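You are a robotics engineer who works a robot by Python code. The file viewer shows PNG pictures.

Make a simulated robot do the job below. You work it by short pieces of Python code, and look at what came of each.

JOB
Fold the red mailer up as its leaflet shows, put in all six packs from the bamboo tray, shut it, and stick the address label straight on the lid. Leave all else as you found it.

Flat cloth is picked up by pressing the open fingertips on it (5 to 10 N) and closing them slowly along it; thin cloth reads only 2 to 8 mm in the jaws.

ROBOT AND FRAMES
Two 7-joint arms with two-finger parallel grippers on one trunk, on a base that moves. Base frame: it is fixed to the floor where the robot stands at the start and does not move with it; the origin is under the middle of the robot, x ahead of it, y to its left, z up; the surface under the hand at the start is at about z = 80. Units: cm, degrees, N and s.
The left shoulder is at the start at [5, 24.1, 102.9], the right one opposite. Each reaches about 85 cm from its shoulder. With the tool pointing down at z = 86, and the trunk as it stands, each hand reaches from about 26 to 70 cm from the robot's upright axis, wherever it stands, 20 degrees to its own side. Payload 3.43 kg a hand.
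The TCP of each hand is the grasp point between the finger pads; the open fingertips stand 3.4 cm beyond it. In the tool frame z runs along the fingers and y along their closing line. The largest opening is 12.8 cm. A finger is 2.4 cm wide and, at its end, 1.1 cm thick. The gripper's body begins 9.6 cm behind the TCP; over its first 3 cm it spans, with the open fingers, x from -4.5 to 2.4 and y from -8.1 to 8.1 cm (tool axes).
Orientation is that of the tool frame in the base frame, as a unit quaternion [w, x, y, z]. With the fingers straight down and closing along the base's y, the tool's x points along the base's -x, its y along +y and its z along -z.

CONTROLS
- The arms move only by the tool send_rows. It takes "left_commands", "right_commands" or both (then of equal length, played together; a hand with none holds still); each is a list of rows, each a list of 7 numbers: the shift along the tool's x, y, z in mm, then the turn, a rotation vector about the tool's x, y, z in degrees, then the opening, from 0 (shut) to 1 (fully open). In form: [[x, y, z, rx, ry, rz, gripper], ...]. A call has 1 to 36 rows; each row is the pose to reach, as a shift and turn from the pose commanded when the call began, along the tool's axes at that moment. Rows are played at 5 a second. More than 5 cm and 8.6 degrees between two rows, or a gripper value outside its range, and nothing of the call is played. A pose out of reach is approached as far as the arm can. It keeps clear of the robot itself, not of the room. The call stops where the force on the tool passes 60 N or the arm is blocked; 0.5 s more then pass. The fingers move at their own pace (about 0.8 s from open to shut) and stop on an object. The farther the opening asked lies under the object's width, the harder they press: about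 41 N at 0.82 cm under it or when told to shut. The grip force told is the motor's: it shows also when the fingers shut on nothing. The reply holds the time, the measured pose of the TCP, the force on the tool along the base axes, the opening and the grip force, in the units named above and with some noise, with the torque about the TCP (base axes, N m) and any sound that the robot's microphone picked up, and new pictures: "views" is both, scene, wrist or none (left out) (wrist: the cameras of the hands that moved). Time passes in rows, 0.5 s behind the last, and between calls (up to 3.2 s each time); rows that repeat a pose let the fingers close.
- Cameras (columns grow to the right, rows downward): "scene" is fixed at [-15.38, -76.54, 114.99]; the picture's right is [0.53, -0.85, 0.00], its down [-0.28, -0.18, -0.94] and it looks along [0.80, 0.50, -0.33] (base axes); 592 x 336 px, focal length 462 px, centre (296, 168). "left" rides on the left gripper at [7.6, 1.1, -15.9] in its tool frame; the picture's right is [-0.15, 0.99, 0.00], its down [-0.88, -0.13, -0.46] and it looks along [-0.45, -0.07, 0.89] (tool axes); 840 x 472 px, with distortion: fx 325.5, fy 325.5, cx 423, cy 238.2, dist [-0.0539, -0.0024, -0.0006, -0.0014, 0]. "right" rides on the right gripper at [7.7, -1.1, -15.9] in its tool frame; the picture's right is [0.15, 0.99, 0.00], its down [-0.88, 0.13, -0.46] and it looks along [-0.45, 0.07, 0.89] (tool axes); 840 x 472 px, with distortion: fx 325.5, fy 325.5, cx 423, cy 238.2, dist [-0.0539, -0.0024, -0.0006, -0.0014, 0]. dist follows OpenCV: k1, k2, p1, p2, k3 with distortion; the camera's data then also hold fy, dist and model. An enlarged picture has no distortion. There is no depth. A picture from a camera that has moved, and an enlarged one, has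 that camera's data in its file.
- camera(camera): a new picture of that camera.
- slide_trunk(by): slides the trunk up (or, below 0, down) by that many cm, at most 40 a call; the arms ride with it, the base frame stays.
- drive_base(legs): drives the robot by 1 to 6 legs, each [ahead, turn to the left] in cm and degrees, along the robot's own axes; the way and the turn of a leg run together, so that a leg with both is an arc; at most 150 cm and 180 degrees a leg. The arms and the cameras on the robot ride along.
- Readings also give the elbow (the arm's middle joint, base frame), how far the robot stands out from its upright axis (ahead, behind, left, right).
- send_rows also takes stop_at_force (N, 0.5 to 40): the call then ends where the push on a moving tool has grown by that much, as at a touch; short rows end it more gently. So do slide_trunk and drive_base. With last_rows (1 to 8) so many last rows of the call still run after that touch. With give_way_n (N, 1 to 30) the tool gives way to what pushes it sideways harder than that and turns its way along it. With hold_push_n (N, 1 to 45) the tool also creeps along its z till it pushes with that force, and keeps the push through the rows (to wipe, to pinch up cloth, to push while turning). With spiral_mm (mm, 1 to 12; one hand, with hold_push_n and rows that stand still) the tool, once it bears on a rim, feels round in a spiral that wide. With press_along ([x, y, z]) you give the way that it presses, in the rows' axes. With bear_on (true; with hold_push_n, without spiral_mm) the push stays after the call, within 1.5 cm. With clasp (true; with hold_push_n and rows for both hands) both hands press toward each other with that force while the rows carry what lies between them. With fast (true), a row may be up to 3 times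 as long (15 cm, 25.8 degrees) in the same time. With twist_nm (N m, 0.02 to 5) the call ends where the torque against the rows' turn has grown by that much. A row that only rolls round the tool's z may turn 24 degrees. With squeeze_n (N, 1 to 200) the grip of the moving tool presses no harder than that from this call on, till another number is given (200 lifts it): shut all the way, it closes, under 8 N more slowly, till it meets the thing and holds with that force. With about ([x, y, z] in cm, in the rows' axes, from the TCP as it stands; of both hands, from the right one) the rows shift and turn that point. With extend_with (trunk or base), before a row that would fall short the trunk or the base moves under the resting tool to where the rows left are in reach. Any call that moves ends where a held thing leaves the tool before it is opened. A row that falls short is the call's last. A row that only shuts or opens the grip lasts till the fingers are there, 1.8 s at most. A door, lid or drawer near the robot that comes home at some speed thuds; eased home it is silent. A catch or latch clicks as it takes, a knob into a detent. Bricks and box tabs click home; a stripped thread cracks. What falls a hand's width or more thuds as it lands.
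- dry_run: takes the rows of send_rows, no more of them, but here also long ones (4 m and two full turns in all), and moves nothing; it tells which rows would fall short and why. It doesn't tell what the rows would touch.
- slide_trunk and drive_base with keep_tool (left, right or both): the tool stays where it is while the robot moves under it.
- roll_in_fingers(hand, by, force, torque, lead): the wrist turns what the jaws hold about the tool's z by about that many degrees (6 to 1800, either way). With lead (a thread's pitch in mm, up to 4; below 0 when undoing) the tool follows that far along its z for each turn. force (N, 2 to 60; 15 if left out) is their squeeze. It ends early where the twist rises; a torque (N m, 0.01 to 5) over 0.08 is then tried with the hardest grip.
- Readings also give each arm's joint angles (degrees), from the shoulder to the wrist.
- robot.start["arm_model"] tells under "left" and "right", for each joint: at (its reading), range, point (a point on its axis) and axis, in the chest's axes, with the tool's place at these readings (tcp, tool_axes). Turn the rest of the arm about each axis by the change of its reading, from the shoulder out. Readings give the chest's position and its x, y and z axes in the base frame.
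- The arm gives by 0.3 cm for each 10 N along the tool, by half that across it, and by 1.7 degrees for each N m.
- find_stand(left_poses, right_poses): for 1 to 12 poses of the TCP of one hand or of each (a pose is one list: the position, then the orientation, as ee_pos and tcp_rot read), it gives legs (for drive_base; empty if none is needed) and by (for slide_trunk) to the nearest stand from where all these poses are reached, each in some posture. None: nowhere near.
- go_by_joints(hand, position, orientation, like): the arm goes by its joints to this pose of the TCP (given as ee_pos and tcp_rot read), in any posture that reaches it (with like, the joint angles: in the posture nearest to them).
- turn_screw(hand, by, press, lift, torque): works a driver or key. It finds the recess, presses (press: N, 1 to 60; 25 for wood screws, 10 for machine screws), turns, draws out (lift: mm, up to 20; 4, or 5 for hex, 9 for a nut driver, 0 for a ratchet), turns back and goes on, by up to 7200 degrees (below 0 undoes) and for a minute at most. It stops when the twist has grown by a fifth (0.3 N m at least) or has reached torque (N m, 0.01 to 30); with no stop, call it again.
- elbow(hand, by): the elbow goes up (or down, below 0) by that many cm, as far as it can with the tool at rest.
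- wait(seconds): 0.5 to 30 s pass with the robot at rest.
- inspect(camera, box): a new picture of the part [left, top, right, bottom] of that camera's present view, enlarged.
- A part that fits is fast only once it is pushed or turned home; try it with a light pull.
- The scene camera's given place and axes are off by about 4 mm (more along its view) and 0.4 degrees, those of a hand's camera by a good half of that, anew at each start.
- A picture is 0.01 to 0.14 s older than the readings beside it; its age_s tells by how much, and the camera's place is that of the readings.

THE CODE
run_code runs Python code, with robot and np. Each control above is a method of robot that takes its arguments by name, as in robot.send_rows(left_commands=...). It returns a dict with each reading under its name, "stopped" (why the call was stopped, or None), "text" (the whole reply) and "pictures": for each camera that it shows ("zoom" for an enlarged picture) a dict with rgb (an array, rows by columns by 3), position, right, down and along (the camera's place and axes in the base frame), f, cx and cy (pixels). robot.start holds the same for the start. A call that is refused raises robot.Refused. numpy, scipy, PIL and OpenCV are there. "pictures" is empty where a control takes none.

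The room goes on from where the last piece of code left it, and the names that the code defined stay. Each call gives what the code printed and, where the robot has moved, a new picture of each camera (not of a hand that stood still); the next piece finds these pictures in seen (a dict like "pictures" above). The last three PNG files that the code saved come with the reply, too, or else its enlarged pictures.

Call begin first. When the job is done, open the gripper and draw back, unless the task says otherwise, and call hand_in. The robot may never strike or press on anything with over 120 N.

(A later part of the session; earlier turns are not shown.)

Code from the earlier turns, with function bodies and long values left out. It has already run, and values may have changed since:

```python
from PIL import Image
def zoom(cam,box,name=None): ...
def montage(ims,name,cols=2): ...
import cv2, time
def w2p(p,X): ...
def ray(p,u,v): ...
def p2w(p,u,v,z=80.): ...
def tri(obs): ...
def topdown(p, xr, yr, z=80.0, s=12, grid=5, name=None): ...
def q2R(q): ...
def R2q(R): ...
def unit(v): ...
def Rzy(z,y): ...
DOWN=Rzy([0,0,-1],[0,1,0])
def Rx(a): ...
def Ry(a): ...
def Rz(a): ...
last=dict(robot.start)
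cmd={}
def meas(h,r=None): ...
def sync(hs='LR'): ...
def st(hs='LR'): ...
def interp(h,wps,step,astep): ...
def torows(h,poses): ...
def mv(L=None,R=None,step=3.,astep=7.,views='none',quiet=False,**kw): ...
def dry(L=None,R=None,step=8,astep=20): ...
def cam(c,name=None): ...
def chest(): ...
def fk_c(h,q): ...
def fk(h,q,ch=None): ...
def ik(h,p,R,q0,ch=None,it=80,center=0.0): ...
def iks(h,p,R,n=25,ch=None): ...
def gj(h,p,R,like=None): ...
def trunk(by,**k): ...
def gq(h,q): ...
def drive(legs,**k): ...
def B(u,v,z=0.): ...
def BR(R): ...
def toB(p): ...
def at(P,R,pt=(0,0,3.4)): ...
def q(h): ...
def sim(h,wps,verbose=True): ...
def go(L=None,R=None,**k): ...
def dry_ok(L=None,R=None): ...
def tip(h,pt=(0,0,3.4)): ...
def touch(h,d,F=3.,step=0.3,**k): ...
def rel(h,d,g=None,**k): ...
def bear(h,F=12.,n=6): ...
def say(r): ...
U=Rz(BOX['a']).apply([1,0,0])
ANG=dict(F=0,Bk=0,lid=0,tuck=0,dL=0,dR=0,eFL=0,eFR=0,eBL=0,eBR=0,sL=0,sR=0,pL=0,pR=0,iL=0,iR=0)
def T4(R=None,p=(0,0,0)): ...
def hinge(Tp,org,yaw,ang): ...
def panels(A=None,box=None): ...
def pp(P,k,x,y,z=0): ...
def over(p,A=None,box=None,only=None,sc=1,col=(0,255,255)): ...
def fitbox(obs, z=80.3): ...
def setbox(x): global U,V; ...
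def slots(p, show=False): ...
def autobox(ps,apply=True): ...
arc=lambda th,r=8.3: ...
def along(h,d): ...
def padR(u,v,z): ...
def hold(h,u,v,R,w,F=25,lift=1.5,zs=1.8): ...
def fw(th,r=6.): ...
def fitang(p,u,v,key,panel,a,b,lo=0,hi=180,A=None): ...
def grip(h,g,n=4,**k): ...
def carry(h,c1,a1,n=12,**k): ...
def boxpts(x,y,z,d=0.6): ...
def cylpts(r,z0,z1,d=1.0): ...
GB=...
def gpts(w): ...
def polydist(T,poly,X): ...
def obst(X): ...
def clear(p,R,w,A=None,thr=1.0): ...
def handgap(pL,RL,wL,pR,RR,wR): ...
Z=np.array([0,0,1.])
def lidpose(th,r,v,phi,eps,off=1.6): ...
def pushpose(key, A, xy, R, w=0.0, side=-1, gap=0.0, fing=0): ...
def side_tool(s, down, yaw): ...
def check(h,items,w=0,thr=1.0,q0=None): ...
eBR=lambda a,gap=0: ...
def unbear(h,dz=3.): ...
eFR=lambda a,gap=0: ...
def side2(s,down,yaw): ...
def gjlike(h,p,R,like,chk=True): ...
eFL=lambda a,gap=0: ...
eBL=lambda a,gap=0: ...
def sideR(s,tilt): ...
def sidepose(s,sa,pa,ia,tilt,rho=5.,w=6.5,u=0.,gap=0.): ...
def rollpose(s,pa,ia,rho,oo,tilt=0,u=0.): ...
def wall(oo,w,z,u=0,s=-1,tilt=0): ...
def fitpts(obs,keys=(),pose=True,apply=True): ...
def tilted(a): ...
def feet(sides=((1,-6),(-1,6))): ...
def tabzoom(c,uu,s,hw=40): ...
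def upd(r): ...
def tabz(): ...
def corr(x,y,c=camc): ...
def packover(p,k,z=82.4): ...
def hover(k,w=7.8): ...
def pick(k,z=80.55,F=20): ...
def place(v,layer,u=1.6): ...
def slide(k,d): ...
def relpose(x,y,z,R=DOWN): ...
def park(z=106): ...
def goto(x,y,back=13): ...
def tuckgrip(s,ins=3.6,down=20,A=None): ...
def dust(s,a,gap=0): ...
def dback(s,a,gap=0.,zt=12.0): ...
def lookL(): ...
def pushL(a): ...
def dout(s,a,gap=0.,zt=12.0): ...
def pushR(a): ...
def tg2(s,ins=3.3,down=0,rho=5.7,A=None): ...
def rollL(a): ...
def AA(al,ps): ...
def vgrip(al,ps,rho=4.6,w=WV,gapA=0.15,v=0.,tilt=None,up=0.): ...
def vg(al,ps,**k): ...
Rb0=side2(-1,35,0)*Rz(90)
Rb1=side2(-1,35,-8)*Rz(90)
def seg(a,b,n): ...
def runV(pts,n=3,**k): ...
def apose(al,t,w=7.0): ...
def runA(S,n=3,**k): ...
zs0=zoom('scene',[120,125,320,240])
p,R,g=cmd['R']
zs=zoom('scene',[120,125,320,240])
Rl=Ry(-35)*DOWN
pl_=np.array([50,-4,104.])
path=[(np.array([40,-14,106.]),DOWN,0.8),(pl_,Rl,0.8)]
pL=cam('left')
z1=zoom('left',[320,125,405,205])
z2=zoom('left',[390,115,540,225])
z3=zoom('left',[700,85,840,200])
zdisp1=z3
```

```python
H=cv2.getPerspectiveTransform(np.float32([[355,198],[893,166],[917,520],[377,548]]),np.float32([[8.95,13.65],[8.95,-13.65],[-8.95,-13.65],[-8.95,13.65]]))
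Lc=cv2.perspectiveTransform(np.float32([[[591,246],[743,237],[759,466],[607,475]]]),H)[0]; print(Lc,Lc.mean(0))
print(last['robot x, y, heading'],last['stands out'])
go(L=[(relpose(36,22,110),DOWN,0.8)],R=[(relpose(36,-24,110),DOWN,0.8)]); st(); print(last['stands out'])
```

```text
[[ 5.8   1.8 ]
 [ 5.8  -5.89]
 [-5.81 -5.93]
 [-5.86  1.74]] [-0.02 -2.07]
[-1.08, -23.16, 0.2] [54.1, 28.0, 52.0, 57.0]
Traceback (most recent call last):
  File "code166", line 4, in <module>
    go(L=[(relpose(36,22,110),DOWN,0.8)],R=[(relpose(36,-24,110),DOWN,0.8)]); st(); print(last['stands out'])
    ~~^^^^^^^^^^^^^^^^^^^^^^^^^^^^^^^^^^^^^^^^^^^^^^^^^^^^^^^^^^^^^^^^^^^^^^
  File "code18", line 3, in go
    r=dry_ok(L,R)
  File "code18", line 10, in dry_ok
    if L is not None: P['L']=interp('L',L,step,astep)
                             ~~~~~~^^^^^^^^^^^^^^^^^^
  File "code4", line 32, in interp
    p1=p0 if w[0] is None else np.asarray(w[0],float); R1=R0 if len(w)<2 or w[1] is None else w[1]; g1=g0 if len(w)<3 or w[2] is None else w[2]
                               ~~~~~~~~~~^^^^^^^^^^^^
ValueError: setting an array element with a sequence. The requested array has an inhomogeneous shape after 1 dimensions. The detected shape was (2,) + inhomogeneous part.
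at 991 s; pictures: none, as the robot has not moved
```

```python
go(L=[(*relpose(36,22,110),0.8)],R=[(*relpose(36,-24,110),0.8)]); st(); print(last['stands out'])
goto(-1,18); print(last['robot x, y, heading']); st()
```

```text
L p [ 35.02  -1.04 109.76] z [-0.01 -0.   -1.  ] y [-0.  1. -0.] F [0.7, 0.0, -0.1] T [0.0, 0.05, -0.01] w 10.19 g 0.1 J [137.1, 50.4, -107.8, 112.7, 124.9, -97.2, 60.2] el [19.12, 23.78, 128.53]
R p [ 35.09 -47.04 110.06] z [-0.01  0.   -1.  ] y [0. 1. 0.] F [-0.4, 1.1, -0.5] T [0.0, -0.01, -0.04] w 10.18 g 0.1 J [124.9, 55.1, -92.4, 112.7, 119.7, -106.0, 61.6] el [19.79, -71.32, 124.36]
[40.9, 28.0, 53.5, 54.6]
[-14.05, -23.09, -0.7] [40.9, 28.0, 53.5, 54.6]
[-13.65, 18.23, -2.0] [41.0, 28.0, 53.5, 54.6]
[-0.74, 18.41, 0.5] [41.0, 28.0, 53.5, 54.6]
[-0.74, 18.41, 0.5]
L p [ 35.06  40.55 109.71] z [-0.01 -0.   -1.  ] y [-0.01  1.   -0.  ] F [0.1, -0.3, -0.1] T [-0.02, 0.01, 0.0] w 10.19 g 0.1 J [137.0, 50.4, -107.7, 112.6, 124.8, -97.3, 60.2] el [18.72, 65.17, 128.4]
R p [ 35.34  -5.31 109.93] z [ 0. -0. -1.] y [-0.01  1.   -0.  ] F [0.3, -0.7, 0.0] T [-0.01, 0.02, 0.07] w 10.18 g 0.1 J [124.8, 55.1, -92.2, 113.0, 119.4, -105.9, 61.4] el [20.42, -29.79, 124.34]
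at 1006 s; pictures: scene, right, left
```

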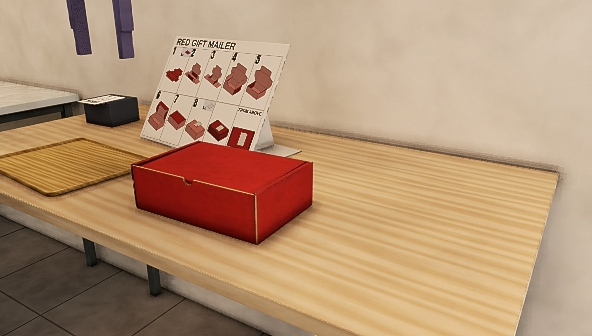

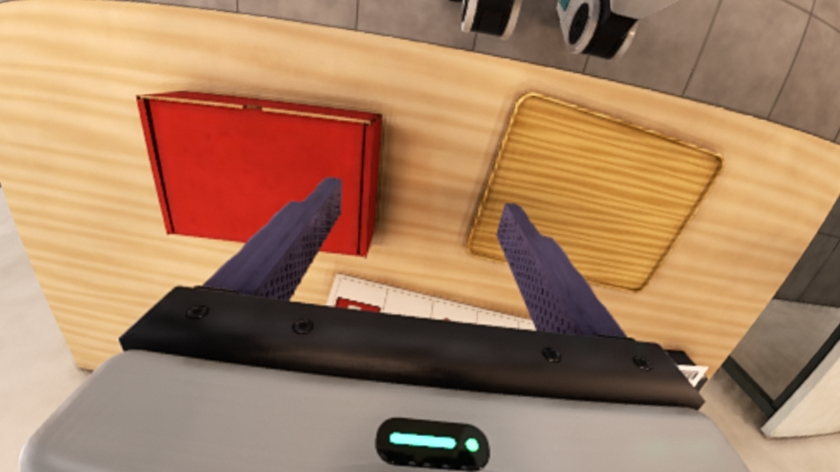

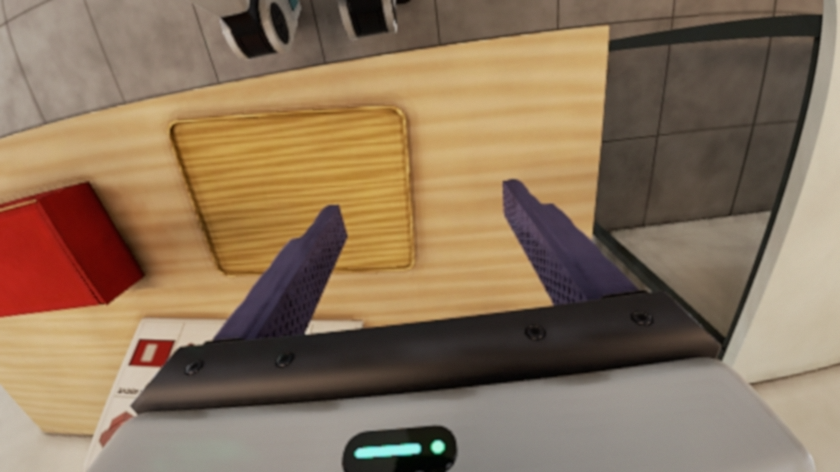

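```python
Rl=Ry(-30)*DOWN
path=[(np.array([62,46,103.]),Rl,0.9)]
sim('L',path); go(L=path)
pA=cam('left')
uv=w2p(pA,np.array([[76,46,86.]]))[0]; print(uv)
zA=zoom('left',[uv[0]-110,uv[1]-80,uv[0]+110,uv[1]+70]); Image.fromarray(cv2.resize(zA['rgb'],None,fx=1.5,fy=1.5,interpolation=cv2.INTER_CUBIC)).save('a.png')
Image.fromarray(cv2.resize(zdisp1['rgb'],None,fx=1.5,fy=1.5,interpolation=cv2.INTER_CUBIC)).save('b.png')
```

```text
sim L [102.  46. -90.  86.  79. -76.  41.] minmargin 17 err 0.0 elbow [ 26.34  63.57 118.34] wrist [ 50.2   46.   123.44]
[426.22 177.4 ]
at 1008 s; pictures: scene, left, a.png, b.png
```

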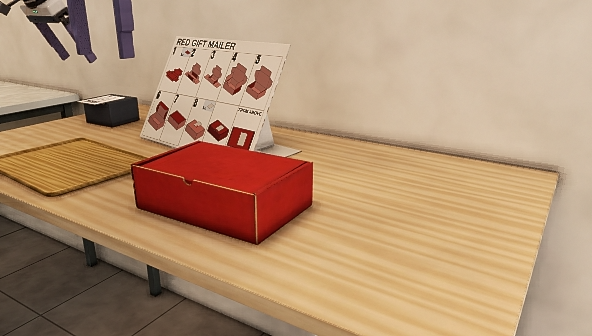

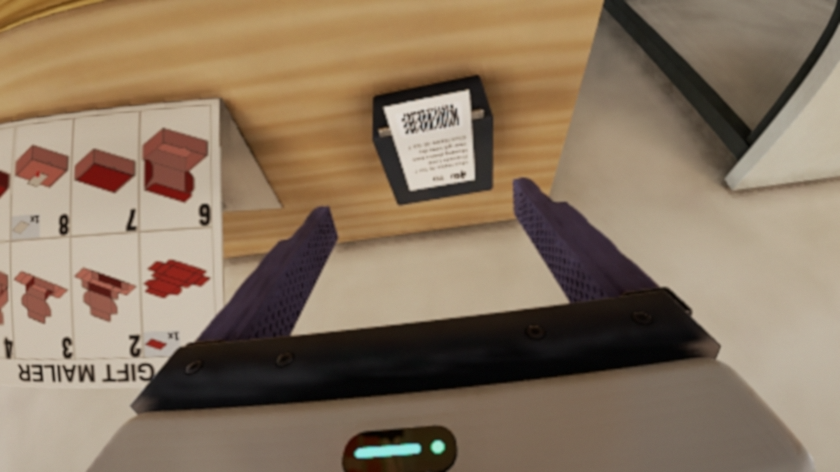

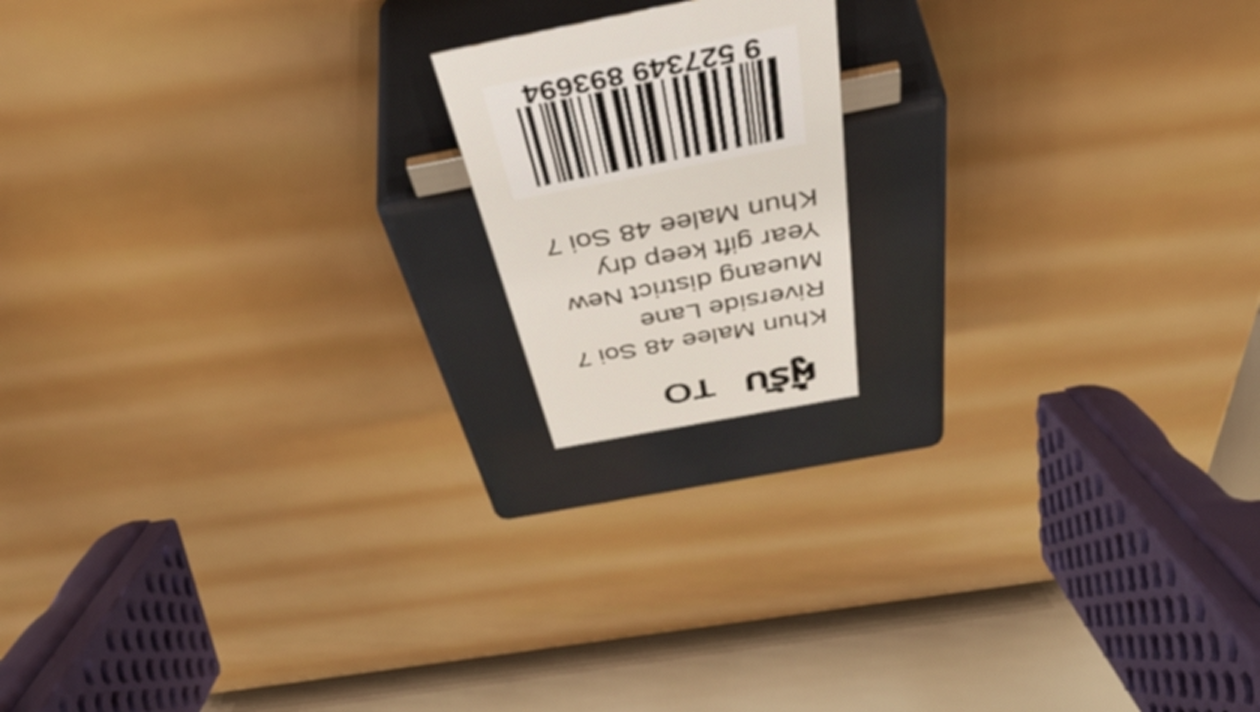

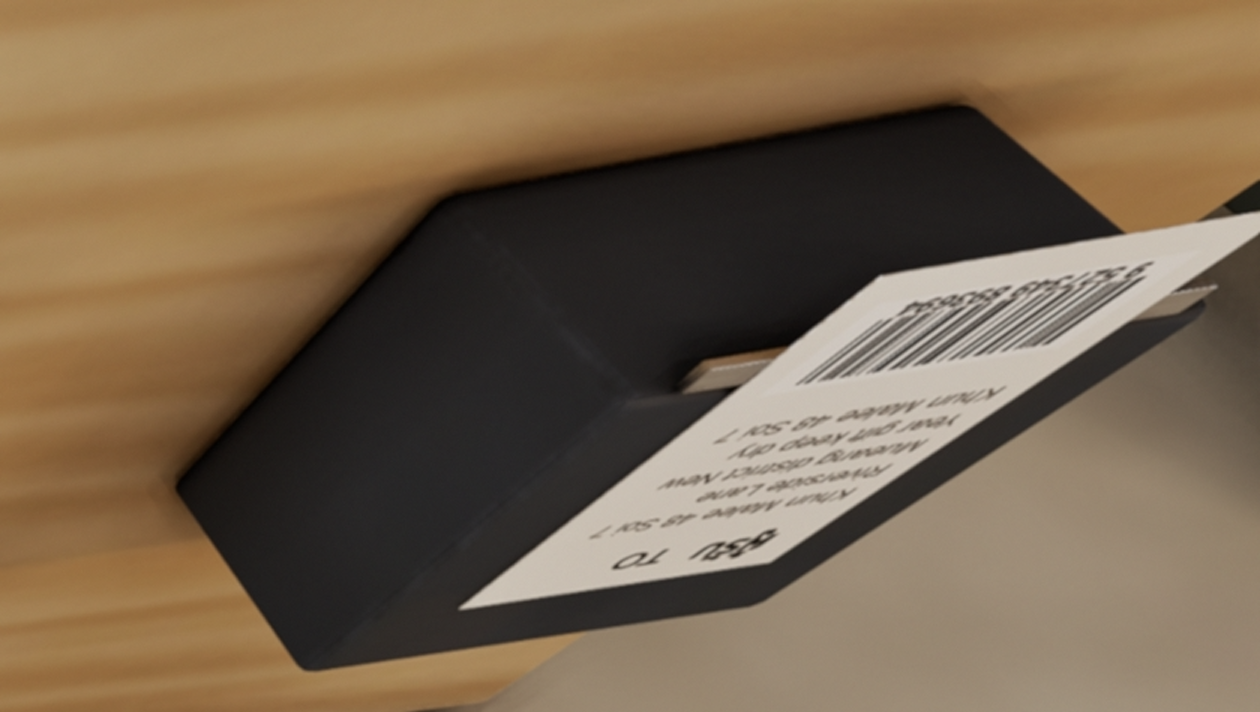

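```python
zA2=zoom('left',[360,65,510,210])
pairs={'NR':((431,54),(881,276)),'FR':((555,448),(458,608)),'FL':((858,396),(771,563)),'barR':((407,160),(706,372)),'barL':((900,68),(1216,288))}
for k,(a,b) in pairs.items():
    print(k,tri([(zA,a[0]/1.5,a[1]/1.5),(zdisp1,b[0]/1.5,b[1]/1.5)]))
Rl2=Rz(-25)*Ry(-25)*DOWN
go(L=[(np.array([64,55,99.]),Rl2,0.9)])
pB=cam('left'); uv=w2p(pB,np.array([[70,46,87.]]))[0]; print(uv)
zB=zoom('left',[uv[0]-110,uv[1]-85,uv[0]+110,uv[1]+85])
Image.fromarray(cv2.resize(zA2['rgb'],None,fx=1.5,fy=1.5,interpolation=cv2.INTER_CUBIC)).save('a.png')
Image.fromarray(cv2.resize(zB['rgb'],None,fx=1.5,fy=1.5,interpolation=cv2.INTER_CUBIC)).save('b.png')
```

```text
NR (array([64.87, 43.44, 87.55]), [0.03422812920812045, 0.034228129208115694])
FR (array([76.28, 43.98, 87.54]), [0.014778193812685612, 0.014778193812696355])
FL (array([75.93, 51.58, 87.59]), [0.029031896592218474, 0.029031896592230707])
barR (array([67.36, 42.36, 87.41]), [0.13462231397739485, 0.13462231397739408])
barL (array([66.9 , 52.34, 87.46]), [0.07119781578548712, 0.07119781578548477])
[372.67 202.22]
at 1010 s; pictures: scene, left, a.png, b.png
```

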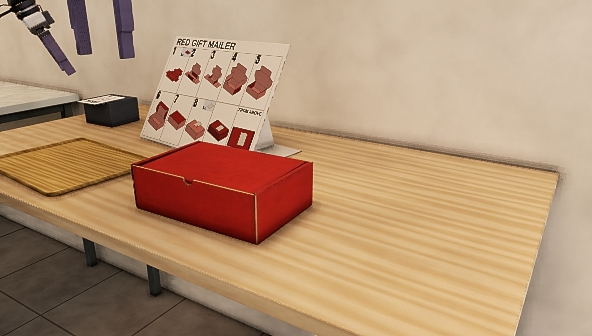

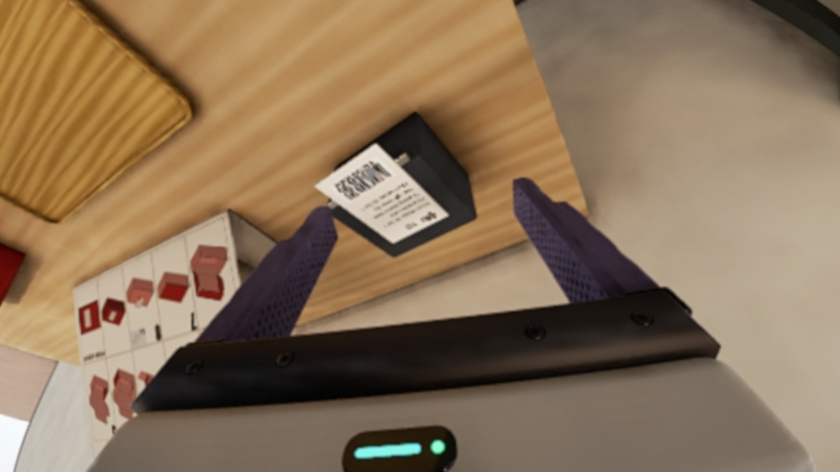

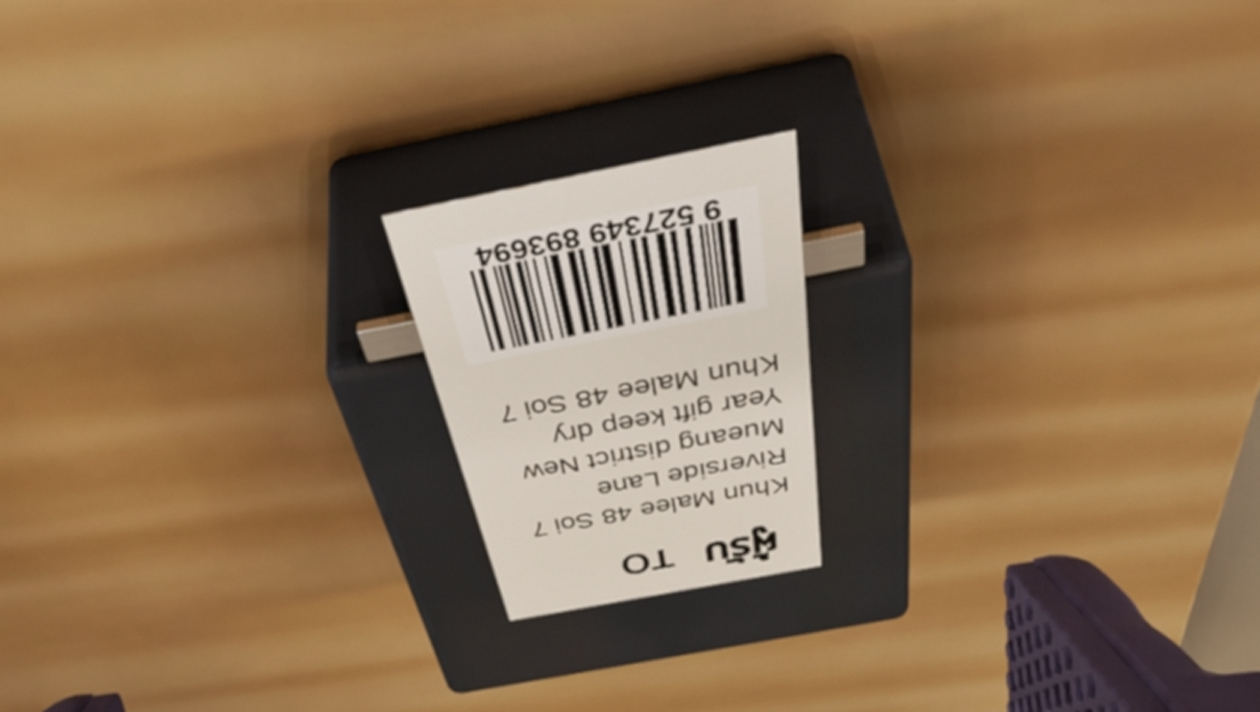

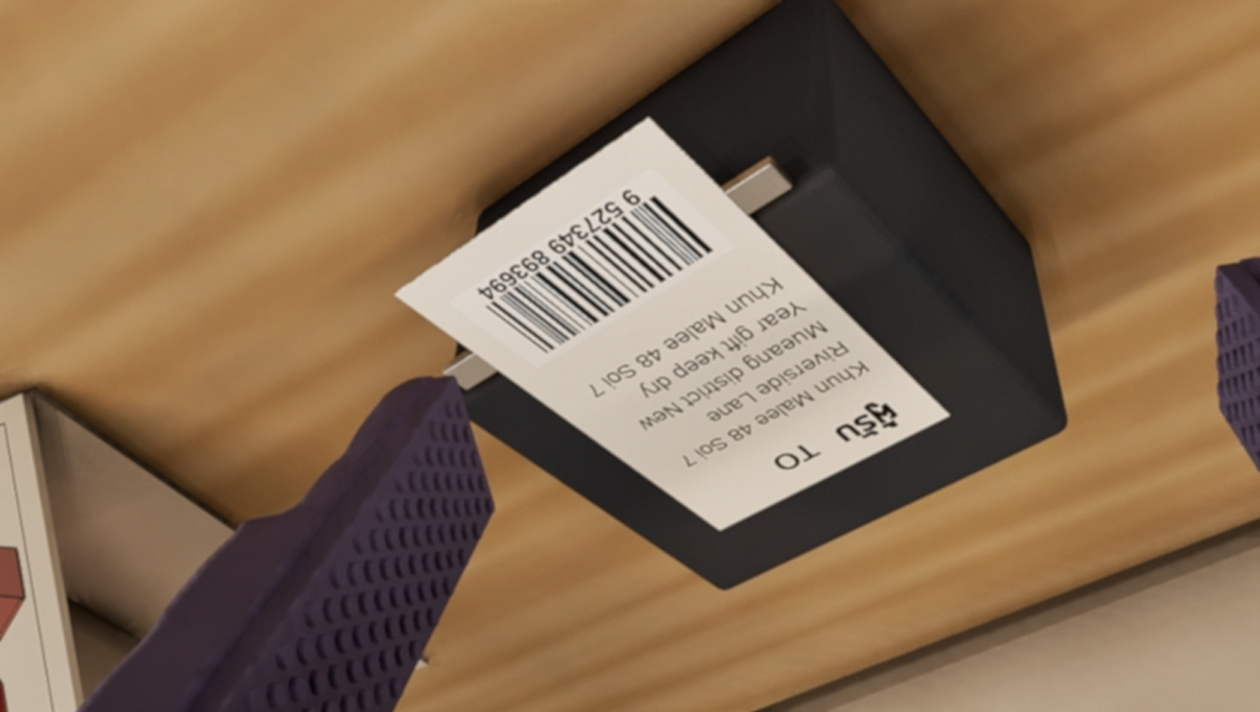

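```python
pts={'NR':((382,215),(395,294),(881,276)),'NL':((796,129),(650,117),None),'FR':((509,621),(721,530),(458,608)),'FL':((822,566),(951,414),(771,563))}
LC={}
for k,v in pts.items():
    o=[(z_,a[0]/1.5,a[1]/1.5) for z_,a in zip((zA2,zB,zdisp1),v) if a]
    LC[k],res=tri(o); print(k,LC[k],np.round(res,2), tri(o[:2])[0])
p,R=meas('L')
for u_,v_ in ((180,347),(665,293),(133,410),(718,352),(690,312)):
    o,d=ray(pB,u_,v_); o=R.inv().apply(o-p); d=R.inv().apply(d)
    print((u_,v_),'at z=-9.6',o+d*(-9.6-o[2])/d[2],'at x=2.4',o+d*(2.4-o[0])/d[0])
for k,v in GB.items(): print(k,v.min(0),v.max(0))
zs=zoom('scene',[0,0,110,70]); Image.fromarray(zs['rgb']).save('a.png')
```

```text
NR [64.86 43.42 87.56] [0.04 0.01 0.04] [64.82 43.45 87.59]
NL [64.43 51.03 87.6 ] [0.01 0.01] [64.43 51.03 87.6 ]
FR [76.27 43.97 87.55] [0.   0.01 0.01] [76.26 43.97 87.55]
FL [75.89 51.58 87.57] [0.02 0.06 0.07] [75.82 51.6  87.59]
(180, 347) at z=-9.6 [ 2.05 -6.35 -9.6 ] at x=2.4 [ 2.4  -5.88 -9.99]
(665, 293) at z=-9.6 [ 2.03  6.51 -9.6 ] at x=2.4 [  2.4    6.16 -10.02]
(133, 410) at z=-9.6 [-0.5  -9.61 -9.6 ] at x=2.4 [  2.4   -5.73 -11.86]
(718, 352) at z=-9.6 [-0.46  8.65 -9.6 ] at x=2.4 [  2.4    6.03 -11.84]
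(690, 312) at z=-9.6 [ 1.27  7.35 -9.6 ] at x=2.4 [  2.4    6.26 -10.73]
body [ -4.5  -8.1 -16.5] [ 2.8  8.1 -9.6]
wrist [ -5.5  -5.5 -29. ] [ 11.    5.5 -14.5]
at 1010 s; pictures: a.png
```

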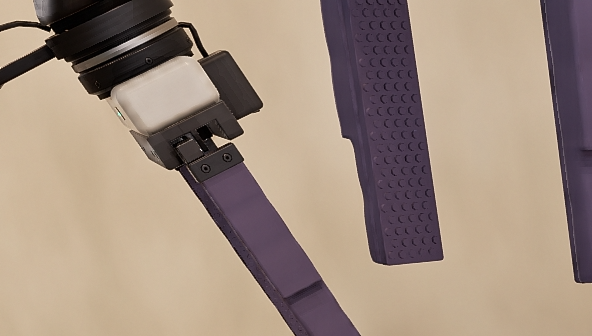

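```python
Ln=(LC['NR']+LC['NL'])/2; Lf=(LC['FR']+LC['FL'])/2; Ld=unit((Lf-Ln)*[1,1,0]); Lz=87.57
print(Ln,Lf,np.linalg.norm(Lf-Ln),np.degrees(np.arctan2(Ld[1],Ld[0])))
def labR(t,Ld=Ld):
    d=Ld*np.cos(np.radians(t))-Z*np.sin(np.radians(t)); up=Ld*np.sin(np.radians(t))+Z*np.cos(np.radians(t))
    return Rzy(d,up)
print(labR(0).apply([1,0,0]))
def labpose(ins,t,dz=0.):
    R=labR(t); c=Ln+Ld*ins; c[2]=Lz+dz
    return at(c,R),R
path=[(*labpose(-8,35,10),0.2),(*labpose(-6,15,3),0.2),(*labpose(-3,6,0),0.2),(*labpose(1.9,1.5),0.2)]
qq,_,_=sim('L',path)
for pt in fk('L',qq)[2]: print(pt)
print(dry_ok(L=path))
```

```text
[64.64 47.23 87.58] [76.08 47.77 87.56] 11.448641348290165 2.7317623107385947
[-0.05  1.    0.  ]
sim L [ 43.  50. -75.  96. -45. -51.  22.] minmargin 16 err 0.0 elbow [18.85 65.33 98.39] wrist [39.58 46.04 88.28]
[  4.03  36.16 113.47]
[  3.99  42.6  113.47]
[  8.02  49.79 109.16]
[18.85 65.33 98.39]
[26.18 60.11 94.47]
[39.58 46.04 88.28]
[45.07 46.3  88.13]
True
at 1010 s; pictures: scene
```

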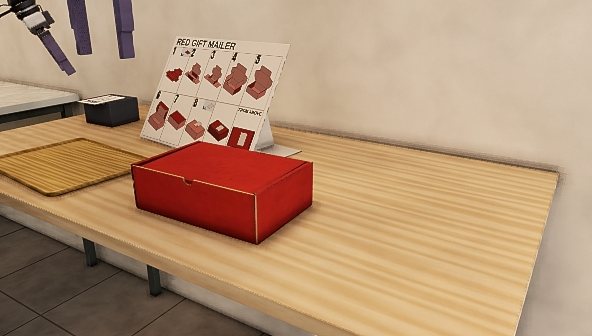

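```python
Rw=side2(-1,42,12)
wr=[(np.array([42,14,99.]),Rw,1.0)]
print(clear(wr[0][0],Rw,12.8,None,3))
go(R=wr)
path=[(*labpose(-8,35,10),0.2),(*labpose(-6,18,3),0.2),(*labpose(-3,10,0),0.2)]
go(L=path); st()
pR=cam('right'); zs=zoom('scene',[0,40,150,140])
montage([pR['rgb'][::-1,::-1],cv2.resize(zs['rgb'],None,fx=1.42,fy=1.42,interpolation=cv2.INTER_CUBIC)],'z.png',1)
```

```text
L p [58.45 47.06 88.16] z [ 0.98  0.05 -0.17] y [0.17 0.01 0.99] F [0.4, -0.6, 0.1] T [0.01, 0.01, -0.05] w 2.53 g 0.0 J [85.2, 54.2, -126.2, 111.7, -25.6, -66.0, 34.7] el [23.13, 66.95, 110.03]
R p [42.12 13.99 99.03] z [ 0.13  0.74 -0.67] y [-0.99  0.17  0.  ] F [0.4, -0.2, -0.1] T [0.0, 0.02, -0.01] w 12.8 g 0.0 J [90.5, 54.4, -86.9, 118.3, 108.0, -46.9, -21.8] el [24.12, -29.44, 113.26]
at 1016 s; pictures: scene, right, left, z.png
```

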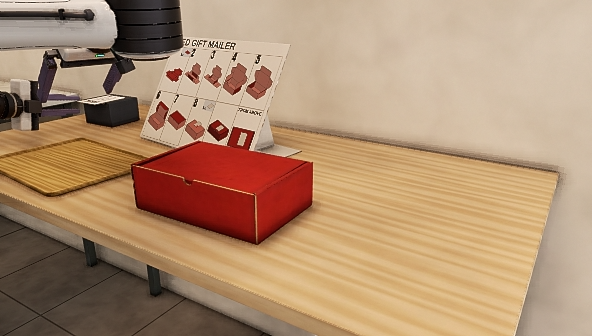

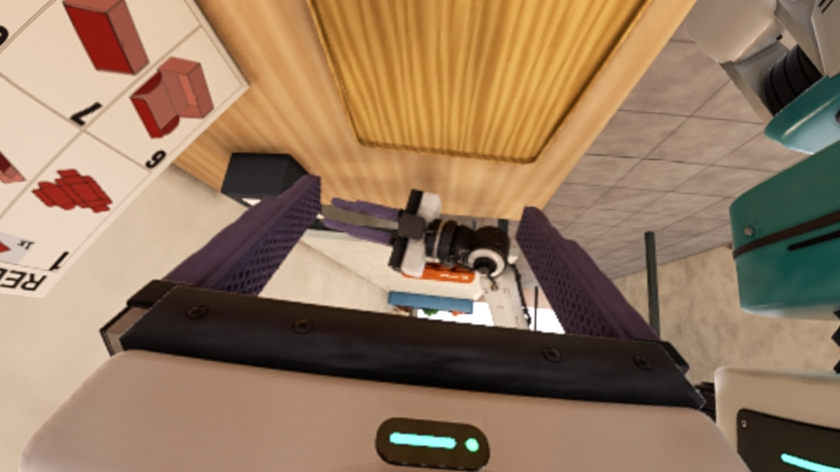

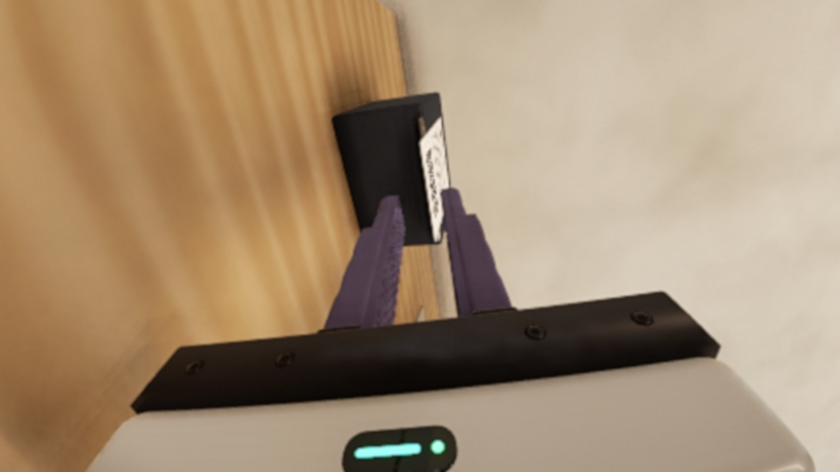

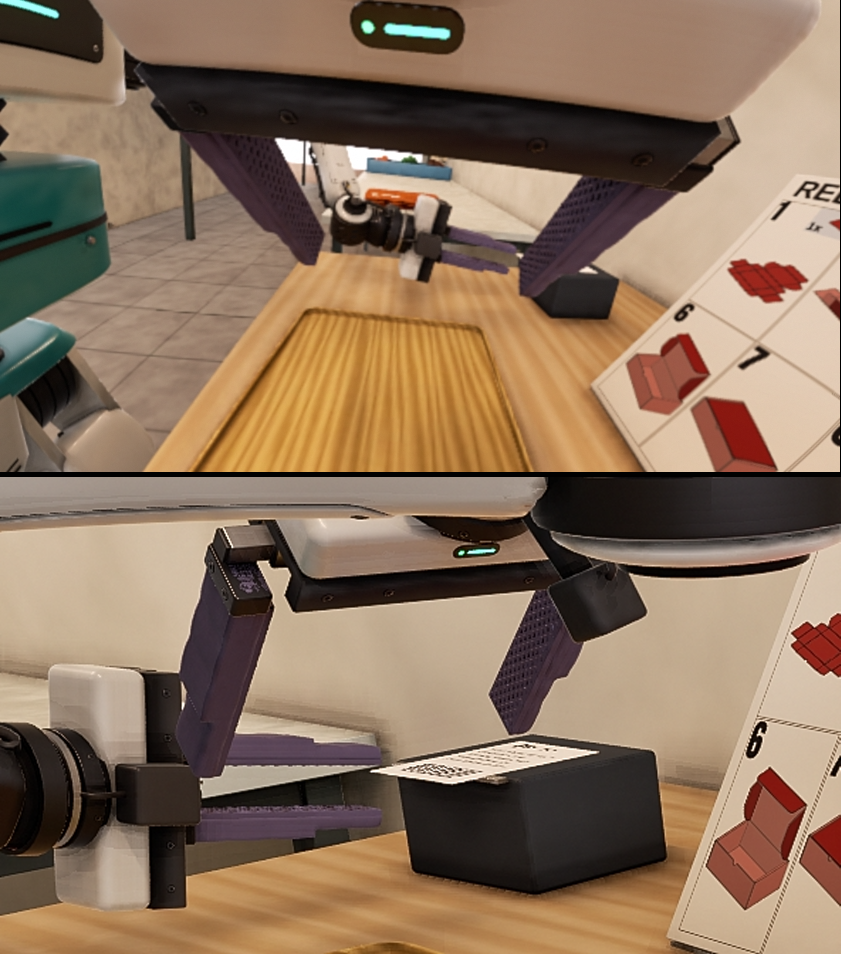

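```python
p,R,g=cmd['R']; go(R=[(p+[7,4,-3],R,1.0)])
mv(L=[(*labpose(-2,5,0),0.2),(*labpose(-1,1,0),0.2)],step=0.7,astep=1.5,stop_at_force=5,quiet=True); st()
pR=cam('right'); uv=w2p(pR,np.array([tip('L')-Ld*6]))[0]
zr=zoom('right',[uv[0]-150,uv[1]-80,uv[0]+150,uv[1]+80]); zl=zoom('left',[350,110,500,260]); zs=zoom('scene',[20,75,150,140])
montage([zr['rgb'][::-1,::-1],zl['rgb'],cv2.resize(zs['rgb'],None,fx=1.42,fy=1.42,interpolation=cv2.INTER_CUBIC)],'z.png',1)
print(tip('L'), w2p(zl,np.array([LC[k] for k in ('NR','NL','FR','FL')])))
```

```text
L p [60.37 47.09 87.7 ] z [ 1.    0.05 -0.01] y [ 0.02 -0.    1.  ] F [-1.2, 0.6, 0.5] T [0.02, 0.0, -0.01] w 2.53 g 0.0 J [78.3, 50.6, -123.1, 103.6, -36.4, -69.9, 40.6] el [24.16, 65.75, 107.39]
R p [48.92 17.98 96.09] z [ 0.13  0.74 -0.66] y [-0.99  0.17  0.  ] F [0.2, 0.5, -0.7] T [-0.02, -0.01, 0.0] w 12.8 g 0.2 J [87.8, 41.1, -88.4, 100.8, 109.4, -45.9, -28.5] el [29.01, -24.65, 111.62]
[63.77 47.25 87.65] [[432.74 451.75]
 [380.66 118.13]
 [431.57 279.  ]
 [396.48  37.51]]
at 1019 s; pictures: scene, right, left, z.png
```

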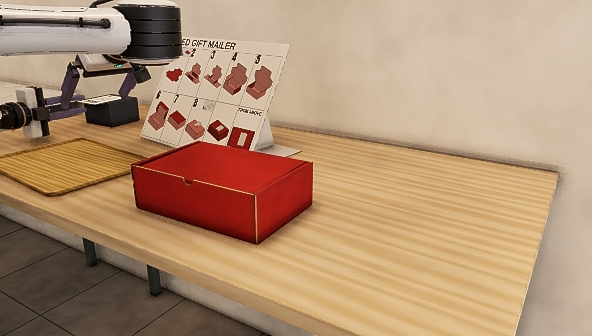

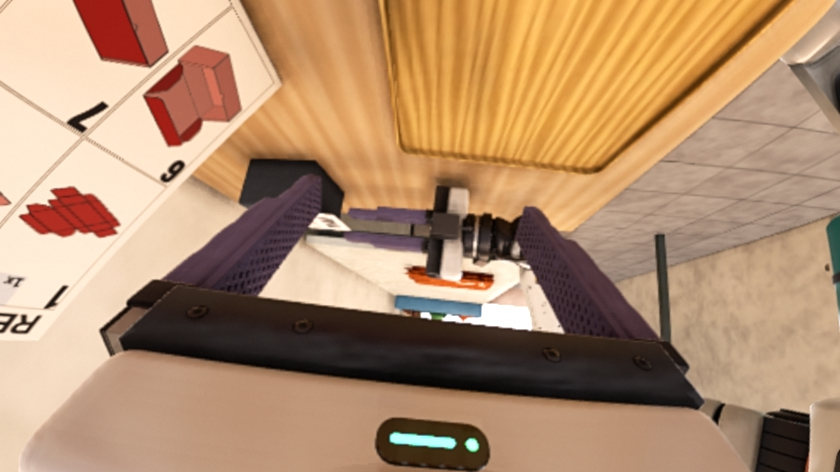

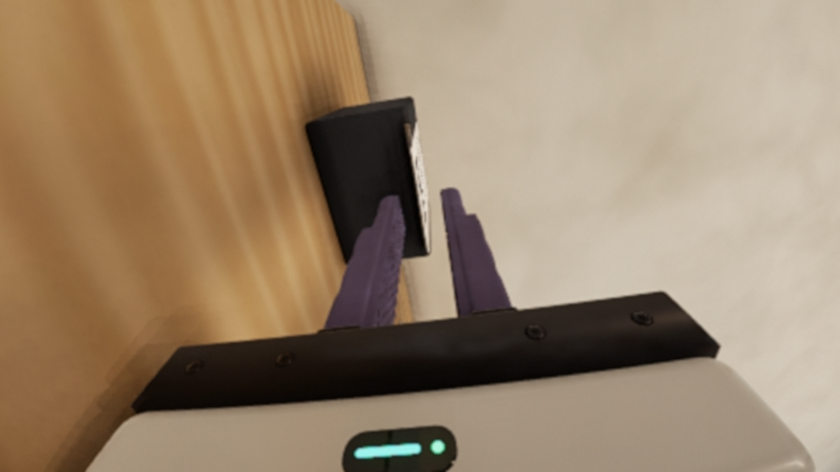

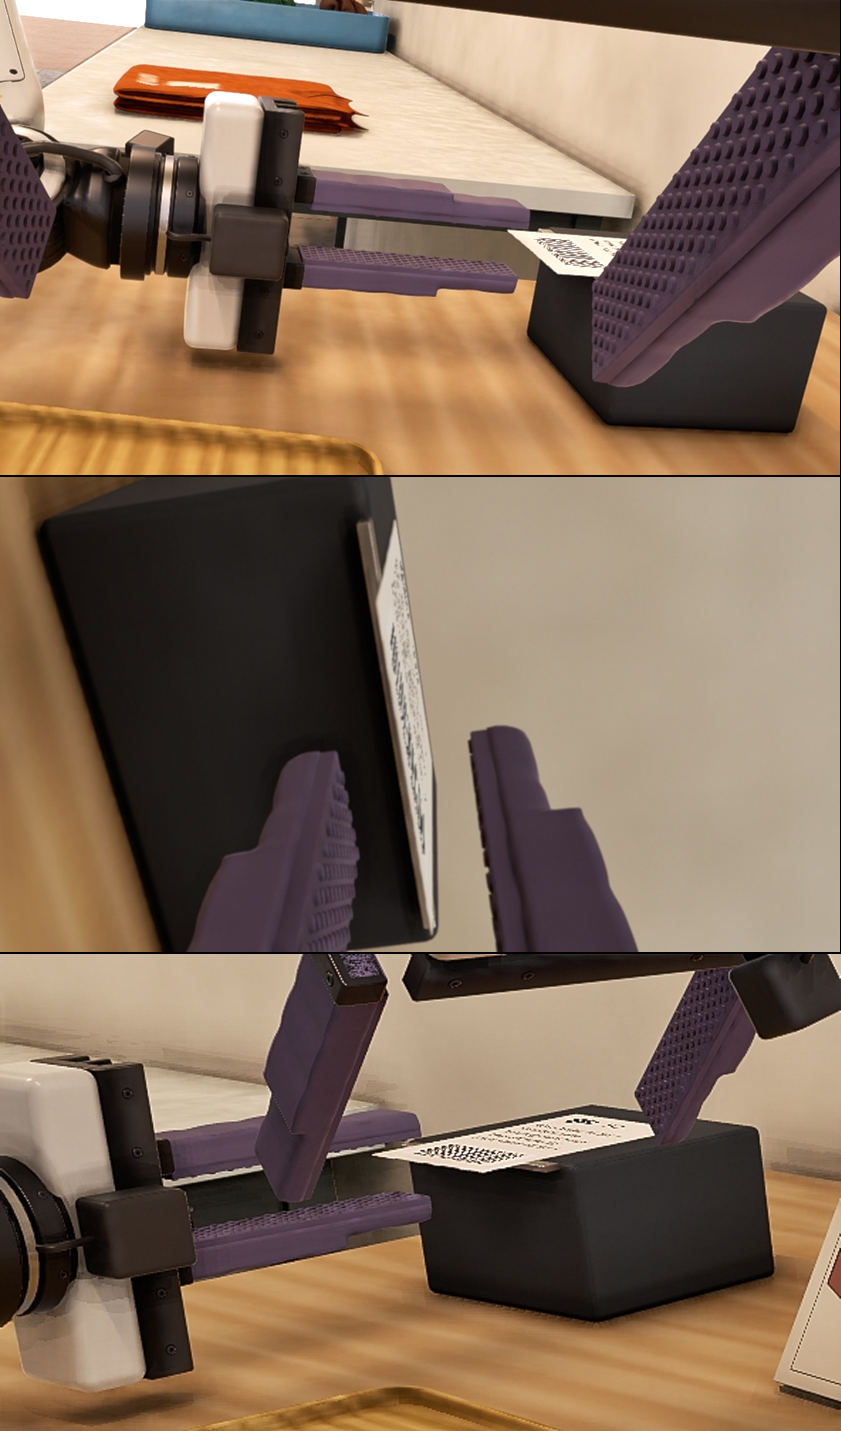

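```python
p,R,g=cmd['R']; go(R=[(p+[6,0,0],R,1.0)])
p,R=labpose(1.9,0.7,-0.05)
mv(L=[(p,R,0.2)],step=0.4,stop_at_force=4,quiet=True); print(tip('L'),(tip('L')-Ln)@Ld)
uv=w2p(cam('right'),np.array([tip('L')+Ld*2]))[0]
zr0=zoom('right',[uv[0]-80,uv[1]-45,uv[0]+80,uv[1]+45])
grip('L',0.06,3); grip('L',0,6,squeeze_n=30); st()
zr=zoom('right',[uv[0]-80,uv[1]-45,uv[0]+80,uv[1]+45]); zl=zoom('left',[350,110,500,260])
montage([zr0['rgb'][::-1,::-1],zr['rgb'][::-1,::-1],zl['rgb']],'z.png',1)
```

```text
[66.52 47.27 87.55] 1.8728804054925066
L p [63.12 47.12 87.64] z [ 1.    0.05 -0.01] y [ 0.01 -0.    1.  ] F [-0.3, -0.1, -0.2] T [0.01, -0.04, 0.0] w 0.0 g 8.9 J [78.0, 47.8, -121.3, 97.2, -35.5, -66.0, 42.0] el [25.46, 64.49, 107.06]
R p [54.95 18.14 95.99] z [ 0.13  0.73 -0.67] y [-0.98  0.17  0.  ] F [0.5, -0.2, 0.2] T [-0.01, 0.0, 0.04] w 12.8 g 0.1 J [85.4, 34.0, -84.4, 84.3, 114.1, -52.0, -39.0] el [31.09, -21.23, 110.51]
at 1030 s; pictures: scene, right, left, z.png
```

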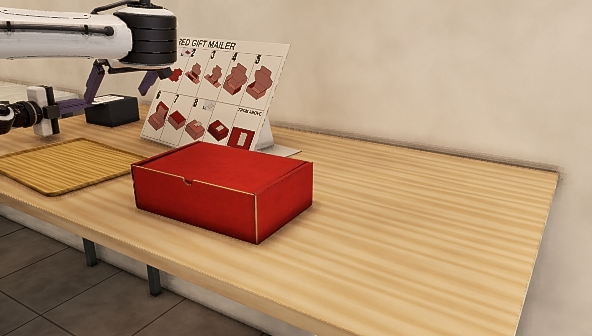

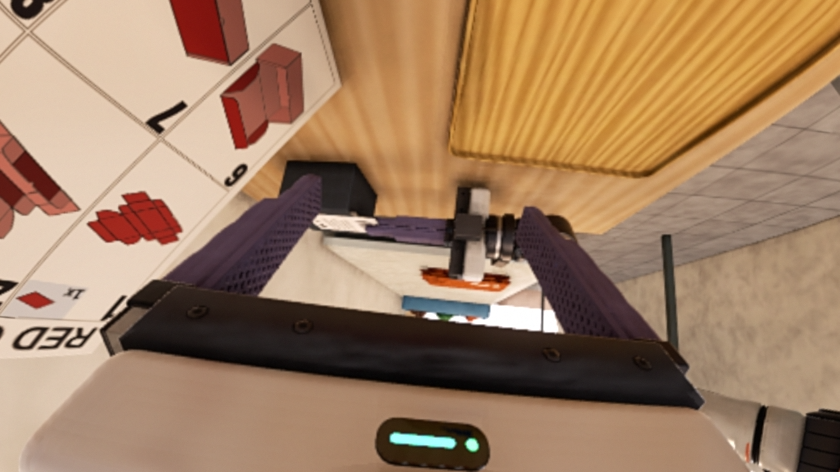

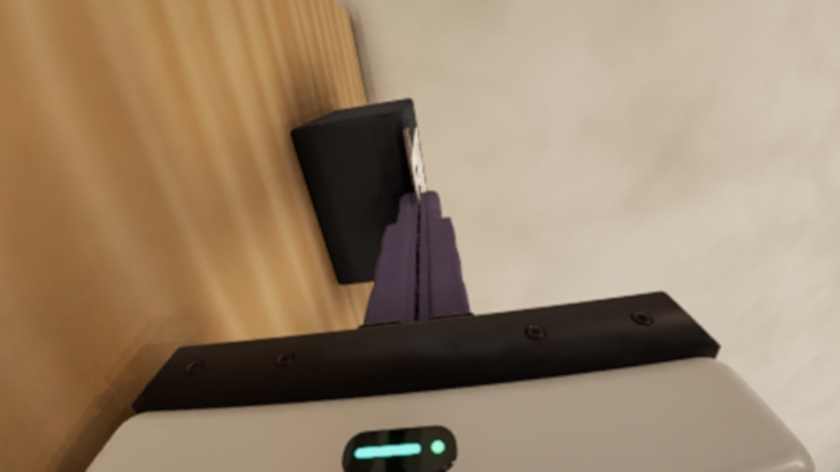

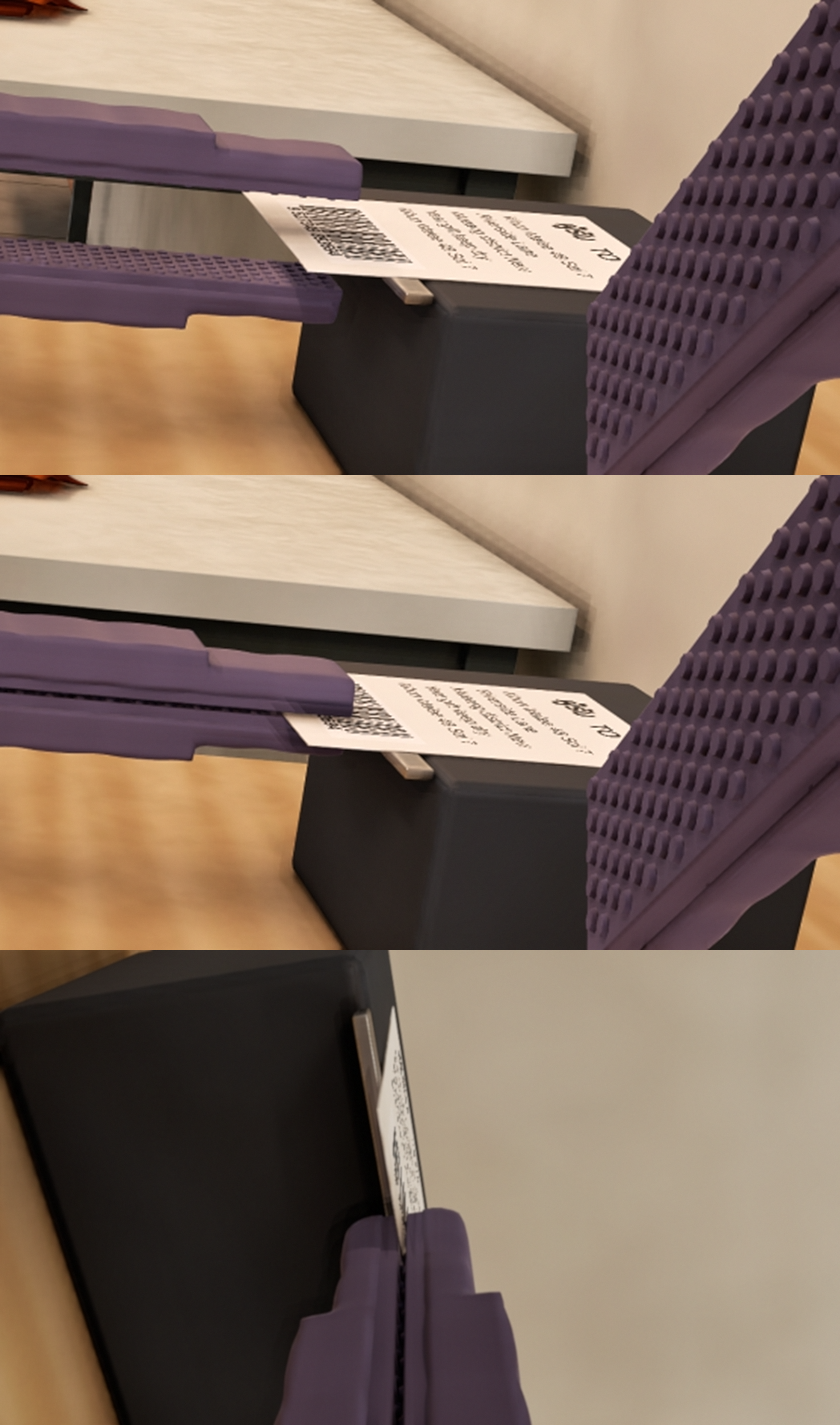

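```python
grip('L',0,6); st()
p,R,g=cmd['L']
r=mv(L=[(p+Z*1.0,R,0)],step=0.1,stop_at_force=6,quiet=True); st()
zr=zoom('right',[uv[0]-80,uv[1]-45,uv[0]+80,uv[1]+45]); zl=zoom('left',[350,110,500,260])
montage([zr['rgb'][::-1,::-1],zl['rgb']],'z.png',1)
```

```text
L p [63.12 47.12 87.64] z [ 1.    0.05 -0.01] y [ 0.01 -0.    1.  ] F [-0.1, -0.4, -0.8] T [0.0, -0.01, -0.01] w 0.0 g 9.2 J [78.0, 47.8, -121.3, 97.2, -35.5, -66.0, 42.0] el [25.46, 64.49, 107.06]
R p [54.95 18.14 95.99] z [ 0.13  0.73 -0.67] y [-0.98  0.17  0.  ] F [-0.1, 0.1, -0.3] T [-0.02, 0.03, 0.03] w 12.8 g 0.1 J [85.4, 34.0, -84.4, 84.3, 114.1, -52.0, -39.0] el [31.09, -21.23, 110.51]
L p [63.26 47.21 88.65] z [ 1.    0.05 -0.01] y [ 0.01 -0.    1.  ] F [-0.9, 0.0, -0.4] T [0.05, -0.03, 0.0] w 0.0 g 8.8 J [79.1, 48.7, -120.7, 98.7, -34.5, -65.5, 40.6] el [25.4, 64.83, 107.24]
R p [54.95 18.14 95.99] z [ 0.13  0.73 -0.67] y [-0.98  0.17  0.  ] F [0.0, -0.3, -0.2] T [-0.02, 0.02, 0.0] w 12.8 g 0.1 J [85.4, 34.0, -84.4, 84.3, 114.1, -52.0, -39.0] el [31.09, -21.23, 110.51]
at 1033 s; pictures: scene, left, z.png
```

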